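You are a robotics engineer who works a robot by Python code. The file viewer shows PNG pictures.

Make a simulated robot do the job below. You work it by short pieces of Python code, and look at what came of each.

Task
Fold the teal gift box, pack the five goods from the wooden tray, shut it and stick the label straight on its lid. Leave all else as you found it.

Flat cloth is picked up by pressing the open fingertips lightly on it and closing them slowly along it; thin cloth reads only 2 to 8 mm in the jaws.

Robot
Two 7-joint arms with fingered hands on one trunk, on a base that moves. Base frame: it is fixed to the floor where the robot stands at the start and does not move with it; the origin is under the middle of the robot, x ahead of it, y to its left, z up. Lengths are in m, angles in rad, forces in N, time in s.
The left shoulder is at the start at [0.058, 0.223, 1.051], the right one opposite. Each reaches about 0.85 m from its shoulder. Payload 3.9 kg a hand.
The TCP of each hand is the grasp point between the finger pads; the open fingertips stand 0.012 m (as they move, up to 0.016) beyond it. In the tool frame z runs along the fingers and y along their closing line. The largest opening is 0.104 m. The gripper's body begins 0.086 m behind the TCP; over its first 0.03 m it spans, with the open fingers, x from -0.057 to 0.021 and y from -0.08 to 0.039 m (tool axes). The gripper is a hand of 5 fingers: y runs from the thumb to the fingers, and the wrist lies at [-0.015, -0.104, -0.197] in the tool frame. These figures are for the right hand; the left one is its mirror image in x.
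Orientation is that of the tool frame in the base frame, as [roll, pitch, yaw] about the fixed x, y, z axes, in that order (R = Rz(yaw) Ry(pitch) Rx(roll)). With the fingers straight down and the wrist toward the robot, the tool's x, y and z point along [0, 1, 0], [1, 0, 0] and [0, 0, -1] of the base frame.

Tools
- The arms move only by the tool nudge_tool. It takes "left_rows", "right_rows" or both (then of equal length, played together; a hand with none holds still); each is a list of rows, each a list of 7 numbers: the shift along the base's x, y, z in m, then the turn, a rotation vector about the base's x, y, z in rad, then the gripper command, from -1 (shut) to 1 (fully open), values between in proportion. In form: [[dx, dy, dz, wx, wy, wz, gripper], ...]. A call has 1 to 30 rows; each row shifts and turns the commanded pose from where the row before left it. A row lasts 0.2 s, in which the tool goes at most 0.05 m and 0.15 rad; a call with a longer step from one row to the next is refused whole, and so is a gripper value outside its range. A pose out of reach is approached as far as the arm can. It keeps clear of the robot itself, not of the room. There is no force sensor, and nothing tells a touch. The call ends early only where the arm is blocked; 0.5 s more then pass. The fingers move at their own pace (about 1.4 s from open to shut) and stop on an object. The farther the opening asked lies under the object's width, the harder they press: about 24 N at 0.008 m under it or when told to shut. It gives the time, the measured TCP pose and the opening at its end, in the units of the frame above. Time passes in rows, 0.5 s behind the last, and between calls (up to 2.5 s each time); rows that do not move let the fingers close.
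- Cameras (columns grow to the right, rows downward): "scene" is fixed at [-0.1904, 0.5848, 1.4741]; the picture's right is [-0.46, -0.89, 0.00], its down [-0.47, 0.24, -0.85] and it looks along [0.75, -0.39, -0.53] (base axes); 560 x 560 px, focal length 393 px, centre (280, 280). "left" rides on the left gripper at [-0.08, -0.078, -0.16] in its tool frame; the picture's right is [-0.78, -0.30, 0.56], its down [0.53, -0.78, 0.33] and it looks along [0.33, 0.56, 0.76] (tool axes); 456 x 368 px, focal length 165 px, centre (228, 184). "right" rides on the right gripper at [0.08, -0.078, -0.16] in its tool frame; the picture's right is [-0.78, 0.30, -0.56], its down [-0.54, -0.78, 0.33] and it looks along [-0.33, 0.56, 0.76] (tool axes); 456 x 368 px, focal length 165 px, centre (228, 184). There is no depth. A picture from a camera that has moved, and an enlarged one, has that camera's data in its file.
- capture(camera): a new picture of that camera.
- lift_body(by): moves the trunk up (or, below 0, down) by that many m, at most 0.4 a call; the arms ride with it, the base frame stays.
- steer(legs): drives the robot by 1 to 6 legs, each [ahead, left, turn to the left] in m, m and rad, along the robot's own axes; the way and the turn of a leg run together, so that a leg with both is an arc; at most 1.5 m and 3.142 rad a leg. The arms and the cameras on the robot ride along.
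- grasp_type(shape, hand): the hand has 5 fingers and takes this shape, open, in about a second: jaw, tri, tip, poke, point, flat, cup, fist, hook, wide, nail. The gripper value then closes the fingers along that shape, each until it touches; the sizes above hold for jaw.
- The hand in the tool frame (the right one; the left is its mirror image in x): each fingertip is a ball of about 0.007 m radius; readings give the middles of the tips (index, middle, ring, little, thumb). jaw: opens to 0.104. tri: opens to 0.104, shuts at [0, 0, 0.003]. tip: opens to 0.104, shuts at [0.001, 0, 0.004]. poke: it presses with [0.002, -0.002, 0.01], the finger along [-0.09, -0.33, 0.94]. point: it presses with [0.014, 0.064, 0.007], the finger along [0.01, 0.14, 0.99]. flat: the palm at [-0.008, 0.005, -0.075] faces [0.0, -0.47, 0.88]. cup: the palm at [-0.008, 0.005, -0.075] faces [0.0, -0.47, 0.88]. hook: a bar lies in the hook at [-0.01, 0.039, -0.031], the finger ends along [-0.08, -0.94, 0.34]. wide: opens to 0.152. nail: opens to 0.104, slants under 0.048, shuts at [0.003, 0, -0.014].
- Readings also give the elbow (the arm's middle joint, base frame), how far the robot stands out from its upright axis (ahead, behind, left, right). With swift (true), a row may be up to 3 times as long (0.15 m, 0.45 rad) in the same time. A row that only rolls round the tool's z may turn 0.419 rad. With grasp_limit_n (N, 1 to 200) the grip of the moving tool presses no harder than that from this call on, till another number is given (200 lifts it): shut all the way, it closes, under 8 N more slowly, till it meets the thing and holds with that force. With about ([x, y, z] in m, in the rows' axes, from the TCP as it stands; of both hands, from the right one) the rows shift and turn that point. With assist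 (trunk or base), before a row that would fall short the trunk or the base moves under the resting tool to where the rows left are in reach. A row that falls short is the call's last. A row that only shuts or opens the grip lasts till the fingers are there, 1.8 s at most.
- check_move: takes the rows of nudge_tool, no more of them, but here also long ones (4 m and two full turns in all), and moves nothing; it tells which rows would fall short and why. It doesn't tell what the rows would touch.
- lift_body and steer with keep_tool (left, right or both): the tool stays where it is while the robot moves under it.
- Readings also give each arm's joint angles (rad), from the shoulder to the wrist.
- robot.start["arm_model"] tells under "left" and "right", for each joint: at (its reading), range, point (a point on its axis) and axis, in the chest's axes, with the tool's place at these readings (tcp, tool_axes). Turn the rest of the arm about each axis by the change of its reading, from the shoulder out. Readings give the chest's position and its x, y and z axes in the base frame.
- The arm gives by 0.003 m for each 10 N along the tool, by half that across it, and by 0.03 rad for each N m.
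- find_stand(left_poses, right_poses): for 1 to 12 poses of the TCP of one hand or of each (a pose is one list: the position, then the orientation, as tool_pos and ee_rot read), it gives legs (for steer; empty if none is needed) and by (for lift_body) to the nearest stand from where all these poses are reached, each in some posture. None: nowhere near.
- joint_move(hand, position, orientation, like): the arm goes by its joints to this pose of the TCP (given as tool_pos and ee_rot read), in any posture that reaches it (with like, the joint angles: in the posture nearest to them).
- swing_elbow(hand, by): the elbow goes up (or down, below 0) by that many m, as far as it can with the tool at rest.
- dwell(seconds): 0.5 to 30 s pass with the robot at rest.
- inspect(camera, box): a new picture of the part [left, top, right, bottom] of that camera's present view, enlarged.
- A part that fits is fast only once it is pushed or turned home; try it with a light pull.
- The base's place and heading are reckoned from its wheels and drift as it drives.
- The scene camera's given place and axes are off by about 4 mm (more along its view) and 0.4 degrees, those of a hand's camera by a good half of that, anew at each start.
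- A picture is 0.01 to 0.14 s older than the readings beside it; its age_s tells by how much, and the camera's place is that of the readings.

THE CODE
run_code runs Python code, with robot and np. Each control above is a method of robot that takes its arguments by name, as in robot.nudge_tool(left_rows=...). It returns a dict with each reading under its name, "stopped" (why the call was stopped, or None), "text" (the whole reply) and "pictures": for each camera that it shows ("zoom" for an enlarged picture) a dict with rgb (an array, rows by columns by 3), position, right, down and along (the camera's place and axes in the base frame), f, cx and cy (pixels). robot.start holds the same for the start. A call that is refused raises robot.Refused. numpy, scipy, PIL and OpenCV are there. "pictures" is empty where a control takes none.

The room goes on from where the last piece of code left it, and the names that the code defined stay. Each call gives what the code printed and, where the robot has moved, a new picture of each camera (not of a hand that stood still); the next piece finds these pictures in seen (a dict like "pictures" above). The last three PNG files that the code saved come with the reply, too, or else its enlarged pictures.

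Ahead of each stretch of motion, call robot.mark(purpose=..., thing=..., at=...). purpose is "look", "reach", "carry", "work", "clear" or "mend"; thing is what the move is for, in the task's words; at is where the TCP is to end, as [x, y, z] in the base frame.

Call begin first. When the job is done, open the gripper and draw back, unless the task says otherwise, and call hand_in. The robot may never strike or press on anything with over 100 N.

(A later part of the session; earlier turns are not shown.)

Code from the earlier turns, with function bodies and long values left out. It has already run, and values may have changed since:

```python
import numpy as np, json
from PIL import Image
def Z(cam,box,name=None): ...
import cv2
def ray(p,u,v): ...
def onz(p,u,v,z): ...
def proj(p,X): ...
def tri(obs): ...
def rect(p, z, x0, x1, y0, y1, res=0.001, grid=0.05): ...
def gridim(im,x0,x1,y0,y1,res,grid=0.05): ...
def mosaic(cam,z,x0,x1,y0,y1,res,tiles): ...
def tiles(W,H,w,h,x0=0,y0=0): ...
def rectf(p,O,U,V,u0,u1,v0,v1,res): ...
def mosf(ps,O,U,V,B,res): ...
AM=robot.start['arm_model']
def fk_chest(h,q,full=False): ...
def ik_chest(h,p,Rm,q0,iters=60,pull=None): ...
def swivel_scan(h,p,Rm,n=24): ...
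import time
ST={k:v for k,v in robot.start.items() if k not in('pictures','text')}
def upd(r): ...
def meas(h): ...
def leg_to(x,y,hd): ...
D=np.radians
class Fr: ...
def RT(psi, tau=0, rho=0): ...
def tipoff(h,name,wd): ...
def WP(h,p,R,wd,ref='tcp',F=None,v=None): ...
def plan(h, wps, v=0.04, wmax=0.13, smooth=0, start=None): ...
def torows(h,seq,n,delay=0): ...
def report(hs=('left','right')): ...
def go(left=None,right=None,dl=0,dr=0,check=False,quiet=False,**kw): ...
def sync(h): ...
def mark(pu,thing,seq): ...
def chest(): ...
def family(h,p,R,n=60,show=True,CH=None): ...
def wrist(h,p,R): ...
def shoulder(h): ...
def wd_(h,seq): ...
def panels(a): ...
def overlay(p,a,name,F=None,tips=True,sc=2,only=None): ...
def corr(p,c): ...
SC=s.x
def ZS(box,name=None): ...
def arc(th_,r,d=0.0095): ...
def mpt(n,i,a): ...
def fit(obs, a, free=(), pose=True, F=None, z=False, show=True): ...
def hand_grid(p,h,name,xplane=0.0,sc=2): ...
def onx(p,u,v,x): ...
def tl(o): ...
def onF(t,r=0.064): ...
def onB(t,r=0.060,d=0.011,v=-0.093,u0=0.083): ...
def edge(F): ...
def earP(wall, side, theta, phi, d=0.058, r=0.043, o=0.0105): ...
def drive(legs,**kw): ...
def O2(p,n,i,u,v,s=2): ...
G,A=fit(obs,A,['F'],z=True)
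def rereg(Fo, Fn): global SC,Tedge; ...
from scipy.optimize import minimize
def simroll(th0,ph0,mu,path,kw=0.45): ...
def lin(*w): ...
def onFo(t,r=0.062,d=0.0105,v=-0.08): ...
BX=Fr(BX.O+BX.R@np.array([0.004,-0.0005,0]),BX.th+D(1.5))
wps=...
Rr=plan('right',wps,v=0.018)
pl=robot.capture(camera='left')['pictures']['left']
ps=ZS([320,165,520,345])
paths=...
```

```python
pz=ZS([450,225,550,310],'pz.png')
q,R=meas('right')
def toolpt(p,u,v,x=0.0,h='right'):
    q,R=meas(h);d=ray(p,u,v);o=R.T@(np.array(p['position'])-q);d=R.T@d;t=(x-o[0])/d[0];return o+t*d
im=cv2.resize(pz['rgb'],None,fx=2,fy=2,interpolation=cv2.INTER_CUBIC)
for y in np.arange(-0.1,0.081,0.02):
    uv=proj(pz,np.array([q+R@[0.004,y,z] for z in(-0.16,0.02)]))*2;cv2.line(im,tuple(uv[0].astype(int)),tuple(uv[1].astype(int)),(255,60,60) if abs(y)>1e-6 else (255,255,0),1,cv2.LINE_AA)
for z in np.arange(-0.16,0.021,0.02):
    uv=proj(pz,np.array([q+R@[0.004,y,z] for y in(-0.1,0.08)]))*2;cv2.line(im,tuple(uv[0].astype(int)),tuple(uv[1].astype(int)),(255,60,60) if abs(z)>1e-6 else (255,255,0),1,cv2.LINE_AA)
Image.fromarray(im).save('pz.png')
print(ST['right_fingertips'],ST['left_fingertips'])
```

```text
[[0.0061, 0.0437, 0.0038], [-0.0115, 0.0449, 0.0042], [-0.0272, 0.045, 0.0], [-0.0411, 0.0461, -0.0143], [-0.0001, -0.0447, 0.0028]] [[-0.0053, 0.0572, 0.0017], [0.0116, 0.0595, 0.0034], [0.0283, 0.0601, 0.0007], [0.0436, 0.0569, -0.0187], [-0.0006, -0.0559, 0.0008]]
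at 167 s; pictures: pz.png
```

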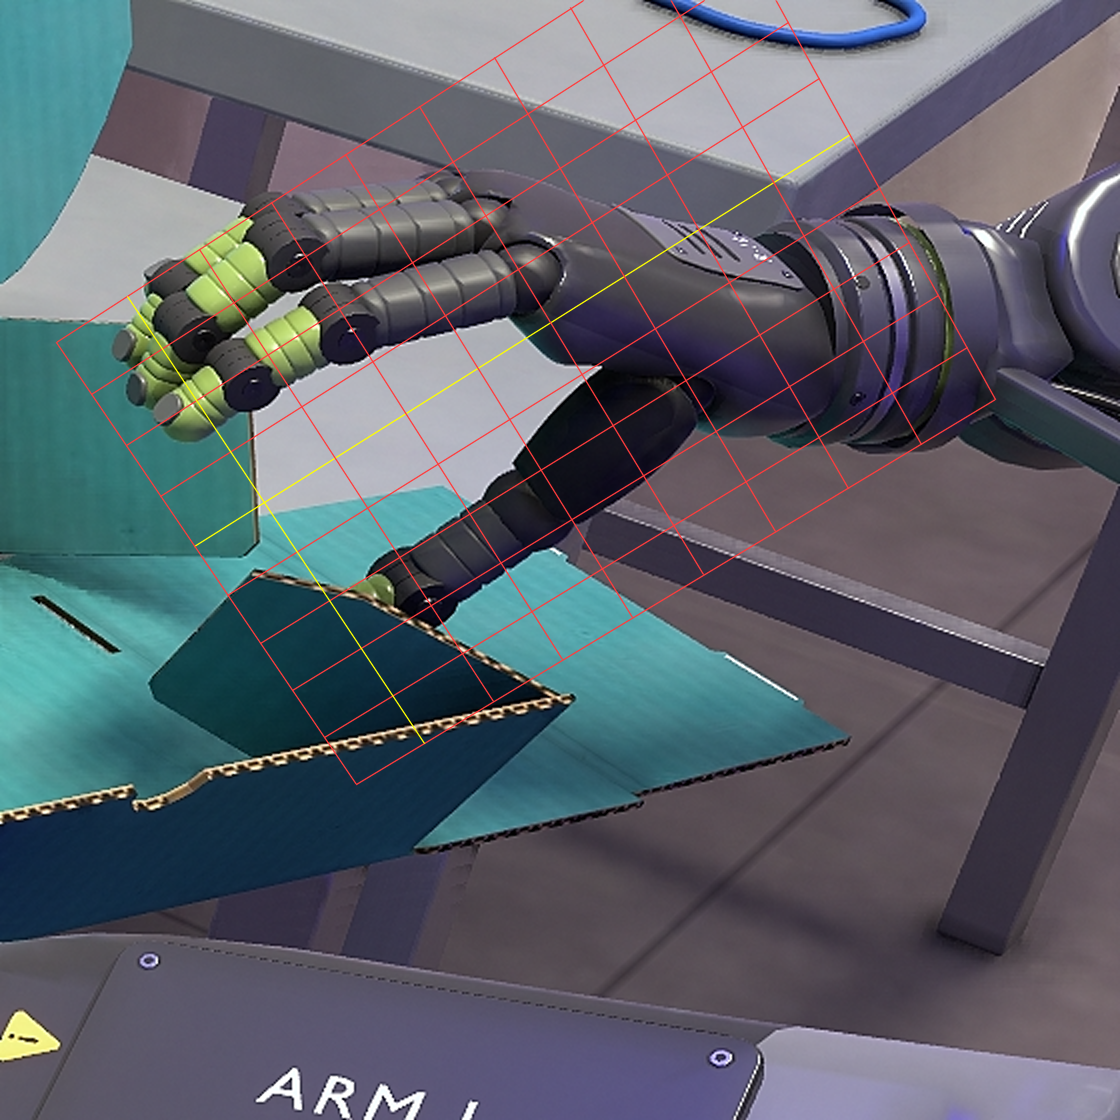

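```python
from PIL import ImageDraw
def prof(wd):
    I_=lambda ys:np.interp(wd,[0,0.05,0.075,0.104],ys)
    th=[(-(wd/2+0.0075),0.0025,0.007),(I_([-0.021,-0.039,-0.046,-0.0525]),-0.017,0.0085),(I_([-0.03,-0.034,-0.036,-0.04]),-0.05,0.011),(-0.035,-0.085,0.015)]
    ix=[(wd/2+0.0065,0.0035,0.007),(I_([0.016,0.033,0.041,0.052]),-0.016,0.008),(I_([0.024,0.035,0.039,0.046]),-0.044,0.0085),(0.018,-0.09,0.01),(-0.01,-0.103,0.015),(-0.06,-0.14,0.025)]
    md=[(wd/2+0.007,0.004,0.007),(I_([0.021,0.041,0.050,0.062]),-0.014,0.008),(I_([0.036,0.048,0.053,0.062]),-0.043,0.0085),(0.028,-0.09,0.01)]
    out=[]
    for ch in(th,ix,md):
        ch=np.array(ch)
        for a,b in zip(ch,ch[1:]):
            n=max(2,int(np.linalg.norm((b-a)[:2])/0.004));out+=[a+(b-a)*k/n for k in range(n)]
        out.append(ch[-1])
    return np.array(out)
def hand2(tcp,tau,wd):
    # plane: s = inward (towards the box middle), w up
    t=D(tau);ey=np.array([np.cos(t),np.sin(t)]);ez=np.array([np.sin(t),-np.cos(t)]);P=prof(wd)
    return np.array(tcp)+P[:,:1]*ey+P[:,1:2]*ez,P[:,2]
def chain(S,I):
    e=lambda a:np.array([-np.cos(a),np.sin(a)]);h=np.array([-0.129,0.003]);h1=h+0.0775*e(S);h2=h1+0.006*e(S+I/2);h3=h2+0.0785*e(S+I)
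    no=lambda a:np.array([-np.sin(a),-np.cos(a)])*0.0015
    return [(h+no(S),h1+no(S)),(h1+no(S+I/2),h2+no(S+I/2)),(h2+no(S+I),h3+no(S+I))]
def gaps2(x,C,Rr_):
    G=[];Lc=[]
    for a,b in chain(*x):
        d=b-a;t=np.clip((C-a)@d/(d@d),0,1);G.append(np.linalg.norm(C-a-t[:,None]*d,axis=1)-Rr_-0.0015);Lc.append(t*np.linalg.norm(d))
    return np.array(G),np.array(Lc)
def sim2(keys,mu=0.3,x0=(0,0),mx0=(0,0),step=0.002,ear=True):
    x=np.radians(x0).astype(float);mx=np.radians(mx0).astype(float);K=1e4;out=[];Nn=0;keys=np.array(keys,float);prev=None
    for j,(a,b) in enumerate(zip(keys,keys[1:])):
        n=int(max(np.linalg.norm(b[:2]-a[:2])/step,abs(b[2]-a[2])/1.0,abs(b[3]-a[3])/0.003,1))
        for k in range(1,n+1):
            c=a+(b-a)*k/n;C,Rr_=hand2(c[:2],c[2],c[3])
            if prev is None or len(prev)!=len(C): prev=C;Nn=0
            l0=gaps2(x,prev,Rr_)[1]
            for it in range(2):
                def E(y):
                    g,l=gaps2(y,C,Rr_);el=0
                    for kk,yy,m in((0.30,y[0],mx[0]),(0.145,y[1],mx[1])):
                        el+=0.5*kk*(yy-0.49*m)**2 if yy<m else 0.5*kk*(0.51*m)**2+0.5*0.51*kk*(yy**2-m**2)
                    if ear: el+=0.5*0.15*max(y[0]-D(42),0)**2+0.5*3*max(y[0]-D(92),0)**2+0.5*50*max(y[1]-D(180),0)**2
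                    return 1e3*(el+0.5*K*(np.minimum(g,0)**2).sum()+mu*(Nn*np.sqrt((l-l0)**2+1e-9)).sum())
                y=minimize(E,x,method='Nelder-Mead',options=dict(xatol=1e-4,fatol=1e-4,initial_simplex=x+np.array([[0,0],[.01,0],[0,.01]]))).x
                Nn=0.5*Nn+0.5*K*np.maximum(-gaps2(y,C,Rr_)[0],0)
            x=y;mx=np.maximum(mx,x);prev=C
        out.append((c,x.copy(),np.sum(Nn),np.degrees(mx)))
    return out
def draw2(out,name,cols=4):
    Wp=340;sc=900;rows=(len(out)+cols-1)//cols;im=Image.new('RGB',(Wp*cols,260*rows),'white');d=ImageDraw.Draw(im)
    for i,(c,x,N,mx) in enumerate(out):
        ox,oy=(i%cols)*Wp,(i//cols)*260;f=lambda p:(ox+Wp-5+(p[0]+0.0)*sc,oy+215-p[1]*sc)
        C,Rr_=hand2(c[:2],c[2],c[3])
        for p,r_ in zip(C,Rr_):
            a=f(p)
            if a[0]>ox:d.ellipse([a[0]-r_*sc,a[1]-r_*sc,a[0]+r_*sc,a[1]+r_*sc],fill=(150,150,150))
        d.line([f((0,0.0015)),f((-0.129,0.0015))],fill='teal',width=3)
        for a,b in chain(*x): d.line([f(a),f(b)],fill='teal',width=3)
        d.text((ox+5,oy+5),'%d S%.0f I%.0f N%.1f tau%.0f w%.0f'%(i,*np.degrees(x),N,c[2],c[3]*1e3),fill='black');d.rectangle([ox,oy,ox+Wp,oy+260],outline='black')
    im.save(name)
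def kT(s,w,tau,wd):
    t=D(tau);ey=np.array([np.cos(t),np.sin(t)]);ez=np.array([np.sin(t),-np.cos(t)]);return [*(np.array([s,w])+(wd/2+0.0075)*ey-0.0025*ez),tau,wd]
def kTF(th,fi):
    th=np.array(th);fi=np.array(fi);d=fi-th;return kT(*th,np.degrees(np.arctan2(d[1],d[0])),np.linalg.norm(d)-0.014)
keys=[kT(-0.305,-0.012,65,0.104),kT(-0.26,-0.02,70,0.104),kT(-0.24,0.0,72,0.104),kT(-0.22,0.022,74,0.104),kT(-0.20,0.038,76,0.104),kT(-0.18,0.05,78,0.104),kT(-0.16,0.057,80,0.104),kT(-0.14,0.06,80,0.104),kT(-0.14,0.055,80,0.07)]
t0=time.time();o=sim2(keys);draw2(o,'sim.png');print(time.time()-t0)
print(AM['right']['range'])
```

```text
6.130449056625366
[[-1.15192, 2.96706], [-0.40143, 2.56563], [-2.56563, 2.56563], [0.03491, 2.51327], [-2.86234, 2.86234], [-2.00713, 2.00713], [-3.00197, 3.00197]]
at 167 s; pictures: sim.png
```

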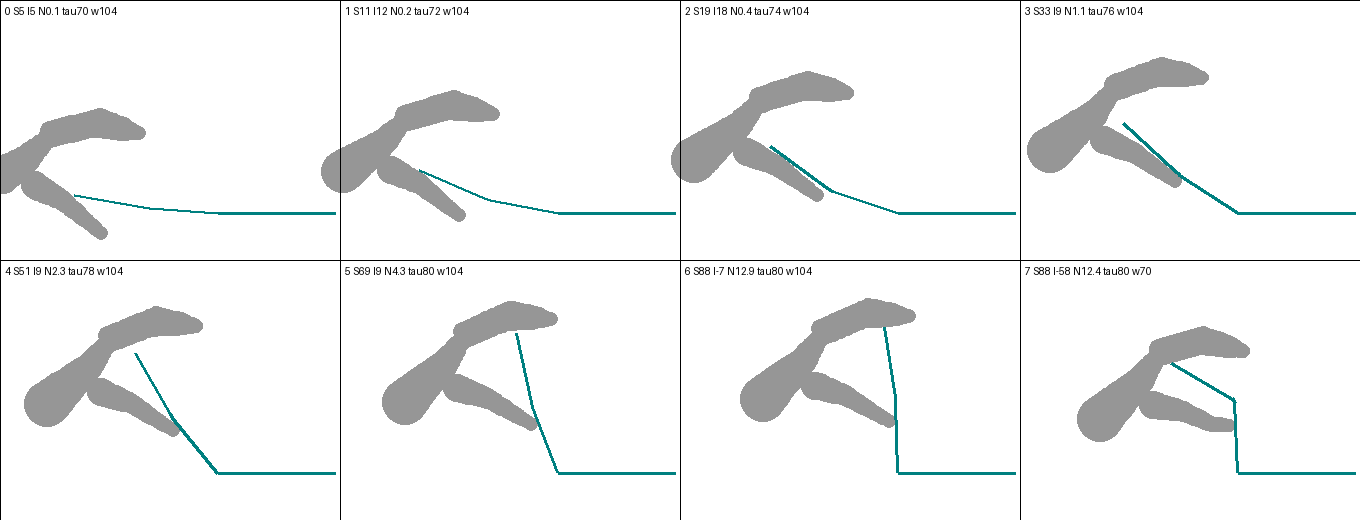

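```python
def cO(S,r,d=0.0105):
    S=D(S);return np.array([-0.129-r*np.cos(S)-d*np.sin(S),0.003+r*np.sin(S)-d*np.cos(S)])
def cI(S,I,a,d=0.0105):
    S=D(S);I=D(I);e=lambda a:np.array([-np.cos(a),np.sin(a)]);h2=np.array([-0.129,0.003])+0.0775*e(S)+0.006*e(S+I/2)
    return h2+a*e(S+I)+d*np.array([-np.sin(S+I),-np.cos(S+I)])
keys=[kT(-0.305,-0.010,62,0.09),kT(-0.272,-0.012,68,0.09),kT(-0.258,0.012,70,0.09),kT(-0.24,0.04,72,0.09),kT(-0.215,0.065,72,0.09),kT(-0.19,0.082,72,0.09),kT(-0.168,0.092,72,0.09),
      kT(-0.168,0.085,68,0.05),kTF(cO(58,0.068),cI(58,65,0.05)),kTF(cO(75,0.065),cI(75,65,0.05)),kTF(cO(90,0.062),cI(90,70,0.05)),kTF(cO(90,0.06),cI(90,95,0.05)),kTF(cO(90,0.055),cI(90,120,0.05)),
      kTF(cO(90,0.047),cI(90,145,0.048)),kTF(cO(90,0.04),cI(90,165,0.046)),kTF(cO(90,0.036),cI(90,180,0.045))]
o=sim2(keys);draw2(o,'sim.png')
print(np.round(keys,3))
pS=corr(robot.capture(camera='scene')['pictures']['scene'],SC)
print('nb corner',BX.b(onz(pS,521,232,0.8)),'our corner',BX.b(onz(pS,511,249,0.8)),edge(BX))
```

```text
[[-2.8300e-01  3.8000e-02  6.2000e+01  9.0000e-02]
 [-2.5500e-01  3.8000e-02  6.8000e+01  9.0000e-02]
 [-2.4200e-01  6.2000e-02  7.0000e+01  9.0000e-02]
 [-2.2600e-01  9.1000e-02  7.2000e+01  9.0000e-02]
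 [-2.0100e-01  1.1600e-01  7.2000e+01  9.0000e-02]
 [-1.7600e-01  1.3300e-01  7.2000e+01  9.0000e-02]
 [-1.5400e-01  1.4300e-01  7.2000e+01  9.0000e-02]
 [-1.5800e-01  1.1600e-01  6.8000e+01  5.0000e-02]
 [-1.6500e-01  9.0000e-02  7.1623e+01  5.7000e-02]
 [-1.3800e-01  9.5000e-02  5.6441e+01  5.9000e-02]
 [-1.1200e-01  9.1000e-02  3.9571e+01  6.0000e-02]
 [-1.0700e-01  7.9000e-02  2.2844e+01  5.7000e-02]
 [-1.0700e-01  6.5000e-02  8.4930e+00  5.1000e-02]
 [-1.1300e-01  5.2000e-02 -1.0860e+00  3.8000e-02]
 [-1.2000e-01  4.4000e-02 -5.0940e+00  2.5000e-02]
 [-1.2500e-01  4.0000e-02 -7.3860e+00  1.3000e-02]]
nb corner [ 2.34593588e-01 -5.92027046e-01 -1.89831478e-08] our corner [ 1.29516888e-01 -4.37139785e-01 -1.89831478e-08] (np.float64(-0.06378116658538374), np.float64(-0.4373744403852049))
at 169 s; pictures: sim.png
```

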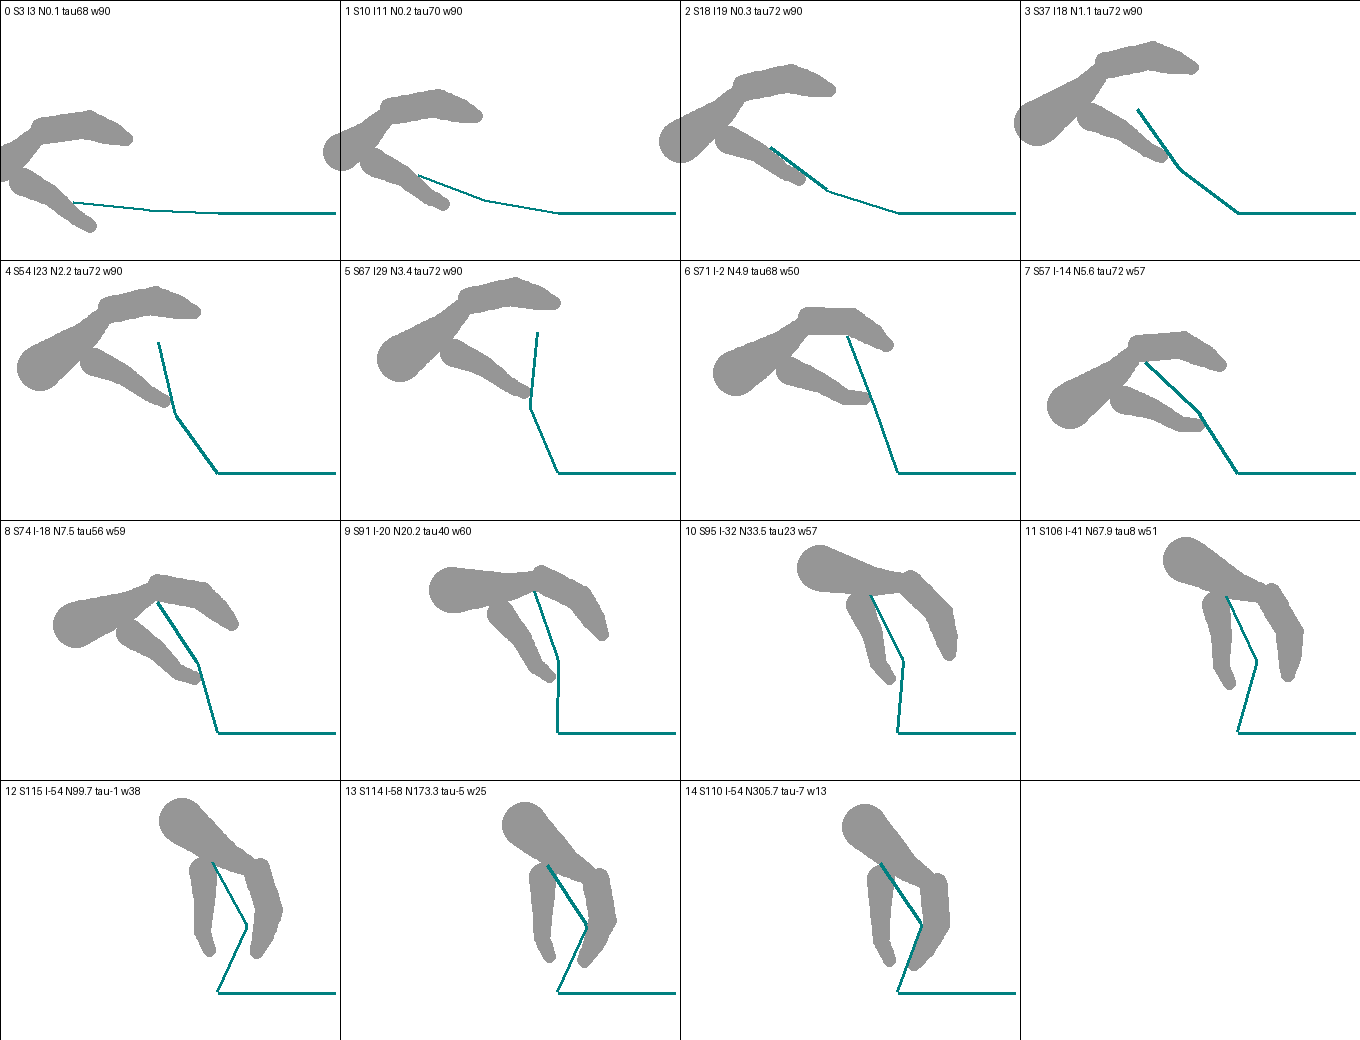

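```python
keys=[kT(-0.305,-0.010,60,0.065),kT(-0.278,-0.010,64,0.065),kT(*cI(18,18,0.052),66,0.065),kT(*cI(35,35,0.048),68,0.065),kT(*cI(50,52,0.042),70,0.065),kT(*cI(60,70,0.036),70,0.065),
      kT(*cI(62,65,0.012),72,0.05),kTF(cO(64,0.072),cI(64,65,0.052)),kTF(cO(77,0.066),cI(77,65,0.05)),kTF(cO(90,0.062),cI(90,70,0.05)),kTF(cO(90,0.06),cI(90,95,0.05)),kTF(cO(90,0.055),cI(90,120,0.05)),
      kTF(cO(90,0.047),cI(90,145,0.048)),kTF(cO(90,0.04),cI(90,165,0.046)),kTF(cO(90,0.036),cI(90,180,0.045))]
o=sim2(keys);draw2(o,'sim.png')
np.set_printoptions(suppress=True);print(np.round(keys,3))
```

```text
[[-0.287  0.026 60.     0.065]
 [-0.263  0.027 64.     0.065]
 [-0.242  0.089 66.     0.065]
 [-0.21   0.132 68.     0.065]
 [-0.17   0.15  70.     0.065]
 [-0.141  0.149 70.     0.065]
 [-0.158  0.125 72.     0.05 ]
 [-0.156  0.096 62.702  0.056]
 [-0.135  0.096 53.846  0.058]
 [-0.112  0.091 39.571  0.06 ]
 [-0.107  0.079 22.844  0.057]
 [-0.107  0.065  8.493  0.051]
 [-0.113  0.052 -1.086  0.038]
 [-0.12   0.044 -5.094  0.025]
 [-0.125  0.04  -7.386  0.013]]
at 169 s; pictures: sim.png
```

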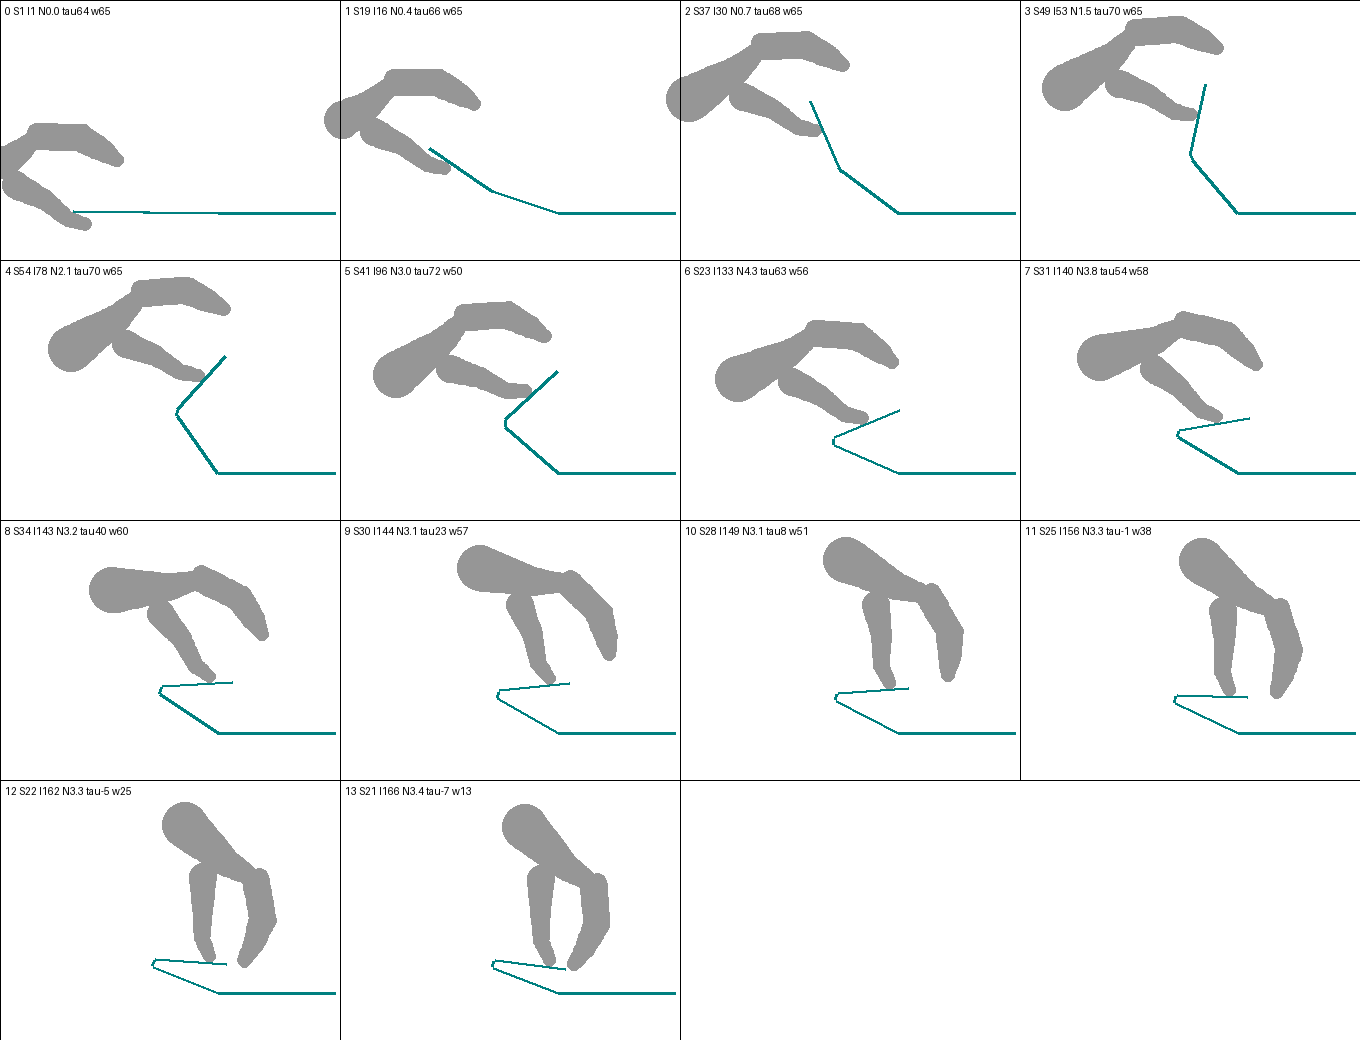

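```python
def kF(s,w,tau,wd):
    t=D(tau);ey=np.array([np.cos(t),np.sin(t)]);ez=np.array([np.sin(t),-np.cos(t)]);return [*(np.array([s,w])-(wd/2+0.007)*ey-0.004*ez),tau,wd]
keys=[kF(-0.31,-0.022,72,0.075),kF(-0.272,-0.026,76,0.075),kF(-0.268,0.01,78,0.075),kF(*cI(20,22,0.052),78,0.075),kF(*cI(34,36,0.052),78,0.075),kF(*cI(44,55,0.052),78,0.075),
      kTF(cO(54,0.056),cI(54,68,0.052)),kTF(cO(66,0.06),cI(66,68,0.052)),kTF(cO(78,0.06),cI(78,68,0.052)),kTF(cO(90,0.06),cI(90,72,0.05)),kTF(cO(90,0.058),cI(90,95,0.05)),kTF(cO(90,0.055),cI(90,120,0.05)),
      kTF(cO(90,0.047),cI(90,145,0.048)),kTF(cO(90,0.04),cI(90,165,0.046)),kTF(cO(90,0.036),cI(90,180,0.045))]
o=sim2(keys);draw2(o,'sim.png')
print(np.round(keys,3))
```

```text
[[-0.328 -0.063 72.     0.075]
 [-0.287 -0.068 76.     0.075]
 [-0.281 -0.033 78.     0.075]
 [-0.266  0.017 78.     0.075]
 [-0.238  0.054 78.     0.075]
 [-0.202  0.073 78.     0.075]
 [-0.166  0.083 79.769  0.067]
 [-0.149  0.09  65.641  0.064]
 [-0.13   0.093 53.641  0.064]
 [-0.112  0.089 39.326  0.061]
 [-0.107  0.078 24.31   0.058]
 [-0.107  0.065  8.493  0.051]
 [-0.113  0.052 -1.086  0.038]
 [-0.12   0.044 -5.094  0.025]
 [-0.125  0.04  -7.386  0.013]]
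at 169 s; pictures: sim.png
```

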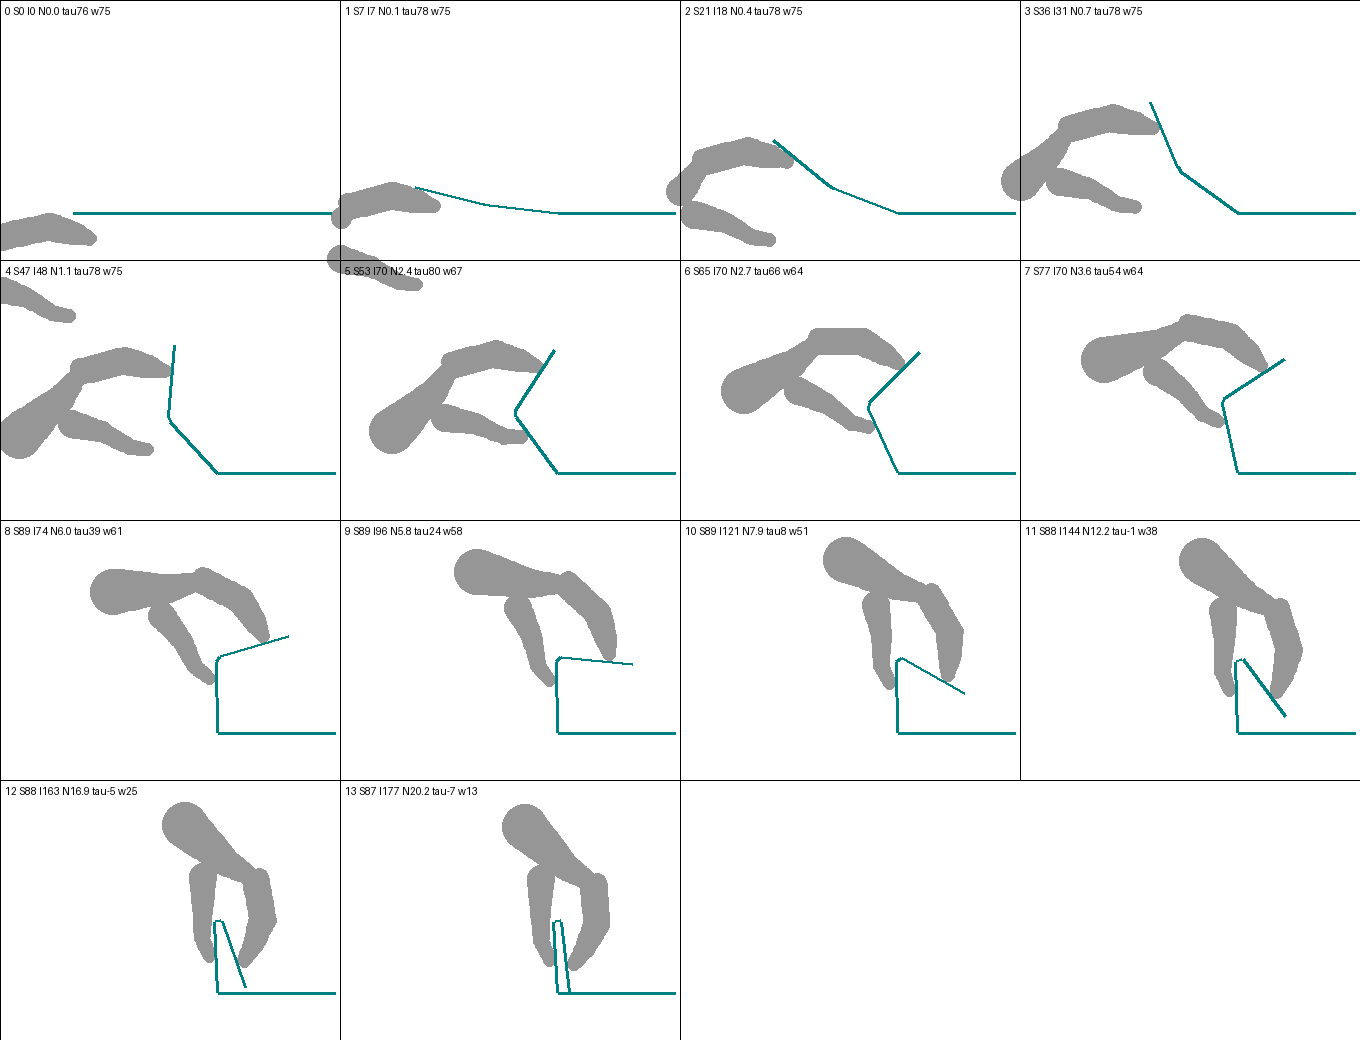

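```python
def WK(k,u,psi,h='right',v=None):
    sg=1 if h=='right' else -1
    return WP(h,[u,sg*k[0],k[1]],RT(sg*psi,k[2]),max(k[3],0.0),v=v)
wa=[WP('right',[-0.055,-0.19,0.062],RT(76,52),0.075,'thumb'),WP('right',[-0.045,-0.31,0.03],RT(76,58),0.075,'thumb'),
    WK(kF(-0.315,0.025,66,0.075),-0.035,76),WK(kF(-0.312,-0.02,72,0.075),-0.03,76),WK(kF(-0.274,-0.026,75,0.075),-0.025,78,v=0.025)]
Ra=plan('right',wa,v=0.04,smooth=1)
ks=[(kF(-0.268,0.01,77,0.075),-0.022,80),(kF(*cI(20,22,0.052),78,0.075),-0.02,82),(kF(*cI(34,36,0.052),78,0.075),-0.016,84),(kF(*cI(44,55,0.052),78,0.075),-0.013,86),(kTF(cO(54,0.055),cI(54,68,0.052)),-0.011,87)]
Rb=plan('right',[WK(*k) for k in ks],v=0.025,start=Ra[-1])
ks=[(kTF(cO(66,0.058),cI(66,68,0.052)),-0.01,88),(kTF(cO(78,0.058),cI(78,68,0.052)),-0.01,89),(kTF(cO(90,0.058),cI(90,72,0.05)),-0.01,90),(kTF(cO(90,0.055),cI(90,100,0.05)),-0.01,90),(kTF(cO(90,0.04),cI(90,145,0.048)),-0.01,90),(kTF(cO(90,0.033),cI(90,180,0.045)),-0.01,90)]
Rc=plan('right',[WK(*k) for k in ks],v=0.02,start=Rb[-1])
wd_('right',Ra+Rb+Rc);go(None,Ra+Rb,check=True);go(None,Ra+Rb+Rc,check=True)
for p,R,w in Ra: print(np.round(BX.b(p+R@tipoff('right','thumb',w)),3),np.round(BX.b(p+R@tipoff('right','index',w)),3))
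for s_ in (Ra[-1],Rb[-1],Rc[-1]):
    print();family('right',s_[0],s_[1],n=24)
```

```text
right wrist dist [0.406 0.416 0.428 0.445 0.466 0.49  0.519 0.549 0.577 0.591 0.597 0.59
 0.581 0.57  0.56  0.552 0.545 0.54  0.538 0.537 0.526 0.516 0.508 0.501
 0.497 0.494 0.492 0.492 0.492 0.495 0.496 0.497]
20 rows: every row is in reach
right fingertips at the last pose, as now bent (base frame): [[0.469, -0.489, 0.925], [0.486, -0.493, 0.925], [0.5, -0.5, 0.927], [0.512, -0.517, 0.93], [0.471, -0.506, 0.838]]
32 rows: every row is in reach
right fingertips at the last pose, as now bent (base frame): [[0.482, -0.418, 0.834], [0.499, -0.421, 0.834], [0.515, -0.423, 0.838], [0.53, -0.424, 0.852], [0.472, -0.507, 0.836]]
[-0.057 -0.141  0.065] [-0.047 -0.084  0.133]
[-0.055 -0.179  0.061] [-0.047 -0.123  0.131]
[-0.053 -0.216  0.055] [-0.045 -0.162  0.125]
[-0.05  -0.252  0.045] [-0.043 -0.201  0.118]
[-0.047 -0.287  0.033] [-0.041 -0.237  0.107]
[-0.044 -0.314  0.012] [-0.039 -0.268  0.088]
[-0.042 -0.334 -0.019] [-0.037 -0.292  0.059]
[-0.039 -0.345 -0.055] [-0.035 -0.308  0.026]
[-0.034 -0.34  -0.087] [-0.033 -0.309 -0.003]
[-0.03  -0.322 -0.105] [-0.03  -0.295 -0.02 ]
[-0.027 -0.298 -0.112] [-0.028 -0.274 -0.026]

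[ 0.63  0.26  0.59  0.78  1.84 -1.88 -1.73] [-0.315 -0.382 -0.02 ] 0.12
[ 0.6   0.31  0.46  0.78  1.97 -1.83 -1.75] [-0.321 -0.396 -0.02 ] 0.18
[ 0.6   0.31  0.44  0.78  1.99 -1.82 -1.76] [-0.321 -0.398 -0.02 ] 0.18
[ 0.58  0.35  0.36  0.78  2.07 -1.79 -1.78] [-0.324 -0.407 -0.019] 0.22
[ 0.58  0.35  0.34  0.78  2.09 -1.78 -1.78] [-0.325 -0.408 -0.019] 0.22
[ 0.56  0.4   0.22  0.78 -0.93  1.73  1.33] [-0.328 -0.422 -0.016] 0.27
[ 0.7   0.18  0.86  0.78  1.56 -2.   -1.72] [-0.298 -0.356 -0.015] 0.0
[ 0.71  0.18  0.86  0.78  1.56 -2.01 -1.72] [-0.298 -0.356 -0.015] 0.0
[ 0.56  0.41  0.19  0.78  2.24 -1.72 -1.82] [-0.329 -0.425 -0.015] 0.28
[ 0.55  0.47  0.04  0.78  2.38 -1.68 -1.86] [-0.331 -0.441 -0.009] 0.33
[ 0.56  0.53 -0.11  0.78 -0.61  1.64  1.23] [-0.331 -0.455 -0.001] 0.37
[ 0.57  0.6  -0.28  0.78  2.69 -1.6  -1.97] [-0.328 -0.47   0.009] 0.18
[ 0.62  0.69 -0.57  0.78 -0.2   1.57  1.07] [-0.321 -0.489  0.027] 0.44
[ 0.67  0.73 -0.75  0.78 -0.06  1.56  1.01] [-0.315 -0.498  0.039] 0.45
[ 0.67  0.73 -0.75  0.78 -0.06  1.56  1.  ] [-0.314 -0.498  0.039] 0.45
[ 0.68  0.74 -0.78  0.78 -0.03  1.56  0.99] [-0.313 -0.499  0.041] 0.45
[ 0.7   0.75 -0.83  0.78  0.01  1.56  0.98] [-0.311 -0.501  0.045] 0.45
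[ 0.83  0.81 -1.2   0.78 -2.86 -1.57 -2.28] [-0.294 -0.509  0.068] 0.0
[ 0.83  0.81 -1.22  0.78 -2.85 -1.58 -2.29] [-0.294 -0.509  0.069] 0.01

[ 0.68  0.09  0.35  1.23  1.97 -1.61 -1.35] [-0.303 -0.321 -0.021] 0.39
[ 0.68  0.09  0.36  1.23  1.96 -1.62 -1.35] [-0.303 -0.32  -0.021] 0.39
[ 0.64  0.24  0.13  1.23  2.2  -1.47 -1.43] [-0.308 -0.367 -0.019] 0.54
[ 0.64  0.25  0.11  1.23  2.21 -1.46 -1.44] [-0.308 -0.37  -0.019] 0.55
[ 0.64  0.27  0.08  1.23 -0.9   1.44  1.69] [-0.309 -0.376 -0.018] 0.56
[ 0.64  0.31  0.03  1.23  2.3  -1.41 -1.48] [-0.309 -0.387 -0.015] 0.56
[ 0.81 -0.13  0.74  1.23  1.61 -1.89 -1.29] [-0.282 -0.251  0.002] 0.12
[ 0.83 -0.14  0.77  1.23  1.58 -1.91 -1.29] [-0.28  -0.247  0.004] 0.1
[ 0.85 -0.16  0.81  1.23  1.54 -1.93 -1.29] [-0.277 -0.241  0.008] 0.07
[ 0.9  -0.2   0.93  1.23  1.44 -2.01 -1.29] [-0.27  -0.227  0.02 ] 0.0
[ 0.7   0.59 -0.43  1.23  2.78 -1.24 -1.74] [-0.298 -0.46   0.024] 0.09
[ 0.82  0.73 -0.76  1.23 -0.06  1.2   1.22] [-0.284 -0.491  0.061] 0.81
[ 0.91  0.78 -0.95  1.23  0.11  1.2   1.12] [-0.275 -0.502  0.082] 0.8
[ 0.91  0.79 -0.96  1.23  0.11  1.2   1.11] [-0.274 -0.502  0.083] 0.8
[ 0.92  0.79 -0.96  1.23  0.12  1.2   1.11] [-0.274 -0.502  0.084] 0.8
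[ 1.03  0.83 -1.18  1.23 -2.86 -1.22 -2.13] [-0.263 -0.509  0.107] 0.0
[ 1.03  0.83 -1.18  1.23 -2.86 -1.22 -2.13] [-0.263 -0.509  0.107] 0.0
[ 1.22  0.86 -1.51  1.23  0.51  1.27  0.88] [-0.247 -0.512  0.141] 0.73

[ 1.02  0.11 -0.14  1.46  0.87 -1.97 -0.88] [-0.223 -0.302  0.053] 0.04
[ 1.08  0.32 -0.42  1.46  1.16 -1.76 -0.75] [-0.212 -0.364  0.076] 0.24
[ 1.11  0.37 -0.49  1.46  1.23 -1.71 -0.73] [-0.209 -0.378  0.085] 0.3
[ 1.21  0.51 -0.75  1.46  1.43 -1.53 -0.68] [-0.201 -0.415  0.12 ] 0.48
[ 1.22  0.51 -0.76  1.46  1.44 -1.52 -0.68] [-0.201 -0.416  0.122] 0.49
[ 1.25  0.54 -0.81  1.46  1.47 -1.48 -0.68] [-0.199 -0.423  0.13 ] 0.52
[ 1.67  0.69 -1.52  1.46 -1.22  1.08  2.41] [-0.189 -0.459  0.237] 0.59
at 171 s; pictures: scene
```

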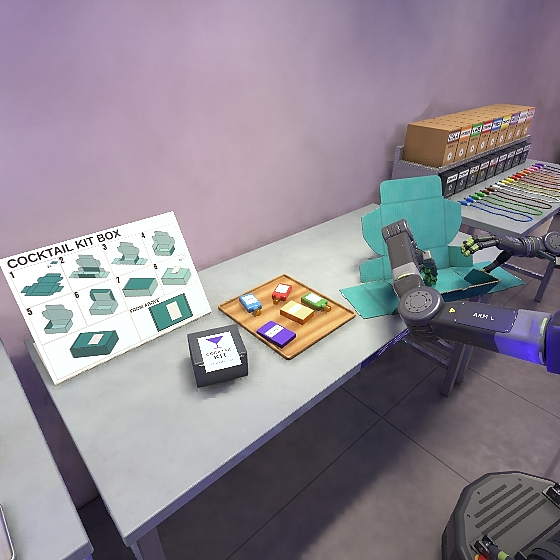

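```python
wa=[WP('right',[-0.055,-0.19,0.062],RT(76,52),0.075,'thumb'),WP('right',[-0.045,-0.31,0.03],RT(76,58),0.075,'thumb'),
    WK(kF(-0.317,0.025,66,0.075),-0.035,76),WK(kF(-0.314,-0.024,72,0.075),-0.03,76),WK(kF(-0.274,-0.028,75,0.075),-0.025,78,v=0.025)]
Ra=plan('right',wa,v=0.04,smooth=1)
ks=[(kF(-0.268,0.01,77,0.075),-0.022,80),(kF(*cI(20,22,0.052),78,0.075),-0.02,82),(kF(*cI(34,36,0.052),78,0.075),-0.016,84),(kF(*cI(44,55,0.052),78,0.075),-0.013,86),(kTF(cO(54,0.055),cI(54,68,0.052)),-0.011,87)]
Rb=plan('right',[WK(*k) for k in ks],v=0.022,start=Ra[-1])
mark('work','right side wall of the teal gift box',Rb)
r=go(None,Ra+Rb)
A.update(F=64,eFR=63,eBR=63,SR=54,IR=68)
pl=robot.capture(camera='left')['pictures']['left']
overlay(pl,A,'ll.png');ps=ZS([380,190,540,330]);overlay(ps,A,'ss.png');overlay(r['pictures']['right'],A,'rr.png')
```

```text
left tcp [0.0061 0.0566 0.0135] err mm [ 0.5 -3.8  9.5] rot deg [-1.1 -0.5 -0.1] w 0.0907 elbow [-0.28   0.265  0.155] q [1.388, 0.325, -0.979, 1.045, 1.6, -1.426, -1.019]
    idx [ 0.0092 -0.0008  0.0129] mid [ 0.0259 -0.0005  0.0114] thumb [-0.0026  0.1118  0.0116]
right tcp [-0.0113 -0.1651  0.0819] err mm [-0.3  0.2 -0.4] rot deg [-0.   0.   0.1] w 0.0617 elbow [-0.309 -0.407 -0.011] q [0.632, 0.386, -0.084, 1.255, 2.414, -1.346, -1.525]
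    idx [-0.0166 -0.1547  0.1198] mid [-0.0003 -0.1549  0.1204] thumb [-0.0115 -0.1681  0.0453]
t 176.0 chest [-0.057, -0.3437, 1.0586]
Traceback (most recent call last):
  File "code85", line 10, in <module>
    overlay(pl,A,'ll.png');ps=ZS([380,190,540,330]);overlay(ps,A,'ss.png');overlay(r['pictures']['right'],A,'rr.png')
                                                                                   ~~~~~~~~~~~~~^^^^^^^^^
KeyError: 'right'
at 177 s; pictures: scene, right, ll.png, ss.png
```

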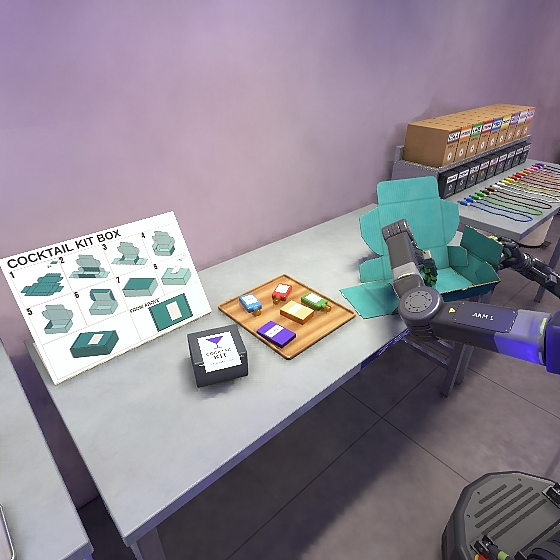

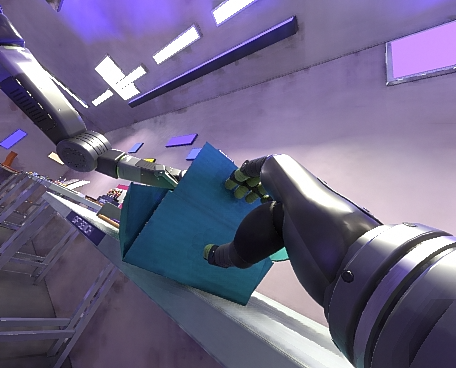

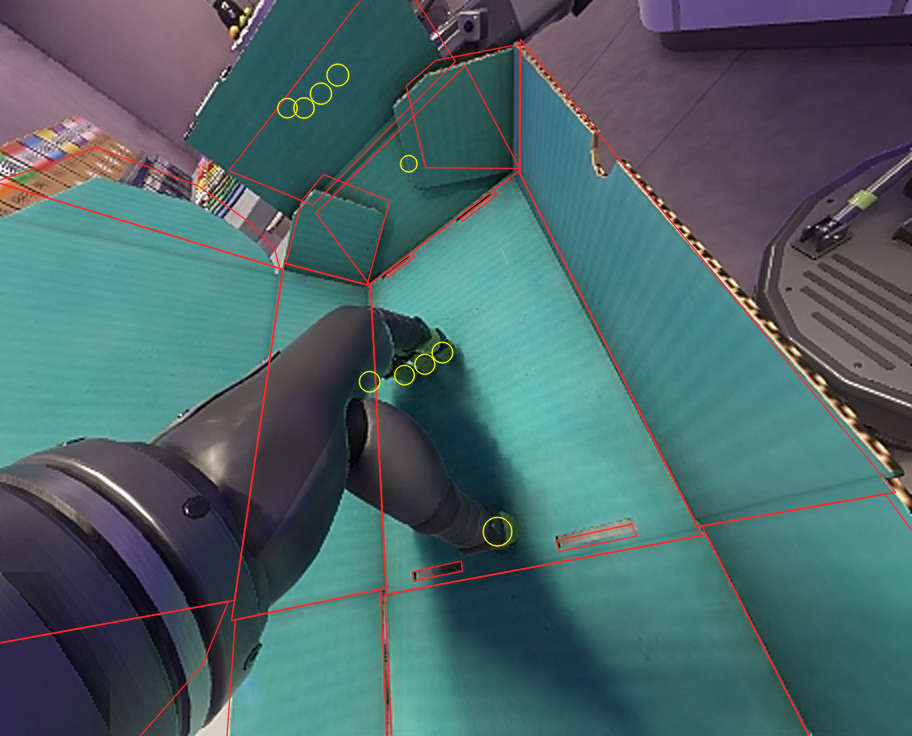

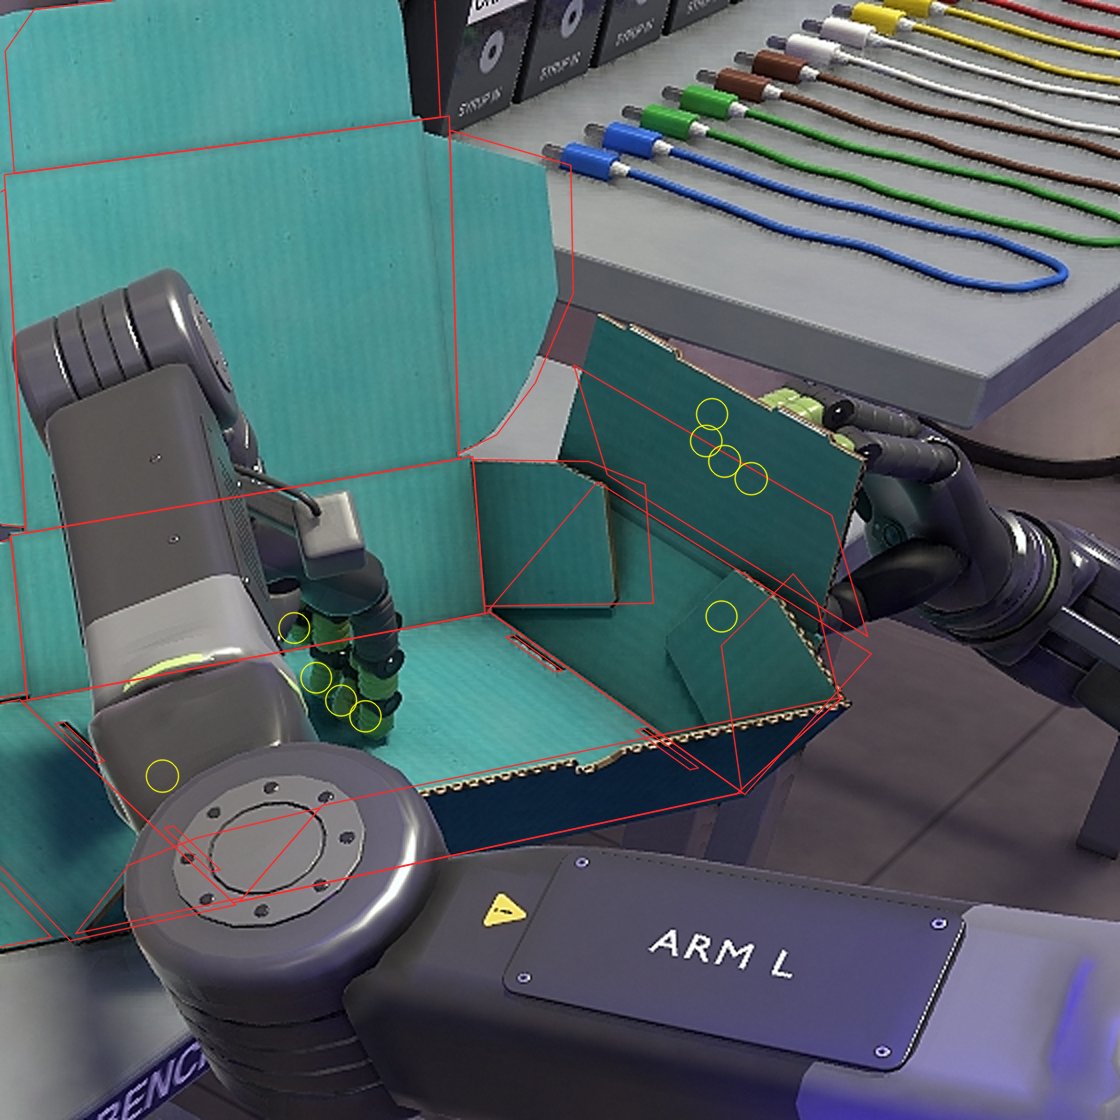

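```python
obs=[O2(ps,'IR',2,597,315),O2(ps,'IR',1,866,455),O2(ps,'SR',2,562,452),O2(ps,'B',0,488,612),O2(ps,'B',3,470,458),O2(ps,'F',0,743,793),O2(ps,'F',3,843,700),O2(ps,'lid',3,420,119),
     O2(ps,'eBR',1,612,605),O2(ps,'eFR',1,667,642),O2(pl,'IR',2,188,138),O2(pl,'eFR',1,417,187),O2(pl,'F',3,518,45),O2(pl,'slotL1','c',438,571),O2(pl,'slotL0','c',596,532)]
G,b=fit(obs,A,free=['SR','IR','eBR','eFR','F','B','lid'])
print(cO(b['SR'],0.055),cI(b['SR'],b['IR'],0.045))
pr=robot.capture(camera='right')['pictures']['right'];overlay(pr,b,'rr.png',F=G);overlay(ps,b,'ss.png',F=G);overlay(pl,b,'ll.png',F=G)
```

```text
shift [ 0.0001 -0.0018  0.    ] turn 0.46 heading -9.58 {'SR': np.float64(75.6), 'IR': np.float64(20.0), 'eBR': np.float64(86.4), 'eFR': np.float64(82.9), 'F': np.float64(64.0), 'B': np.float64(62.8), 'lid': np.float64(0.5)} res mm [ 0.5 -0.5 -1.   1.9 -2.1  6.  -1.4 -0.3 -0.9 -1.5 -1.7 -0.9  1.  -2.3
 -0.  -0.1  0.1  0.5 -0.4 -1.7  2.  -0.8  0.8 -0.4 -0.5 -3.5 -0.4 -1.9
 -1.   0. ]
[-0.15286421  0.05365323] [-0.15483218  0.12984923]
at 179 s; pictures: rr.png, ss.png, ll.png
```

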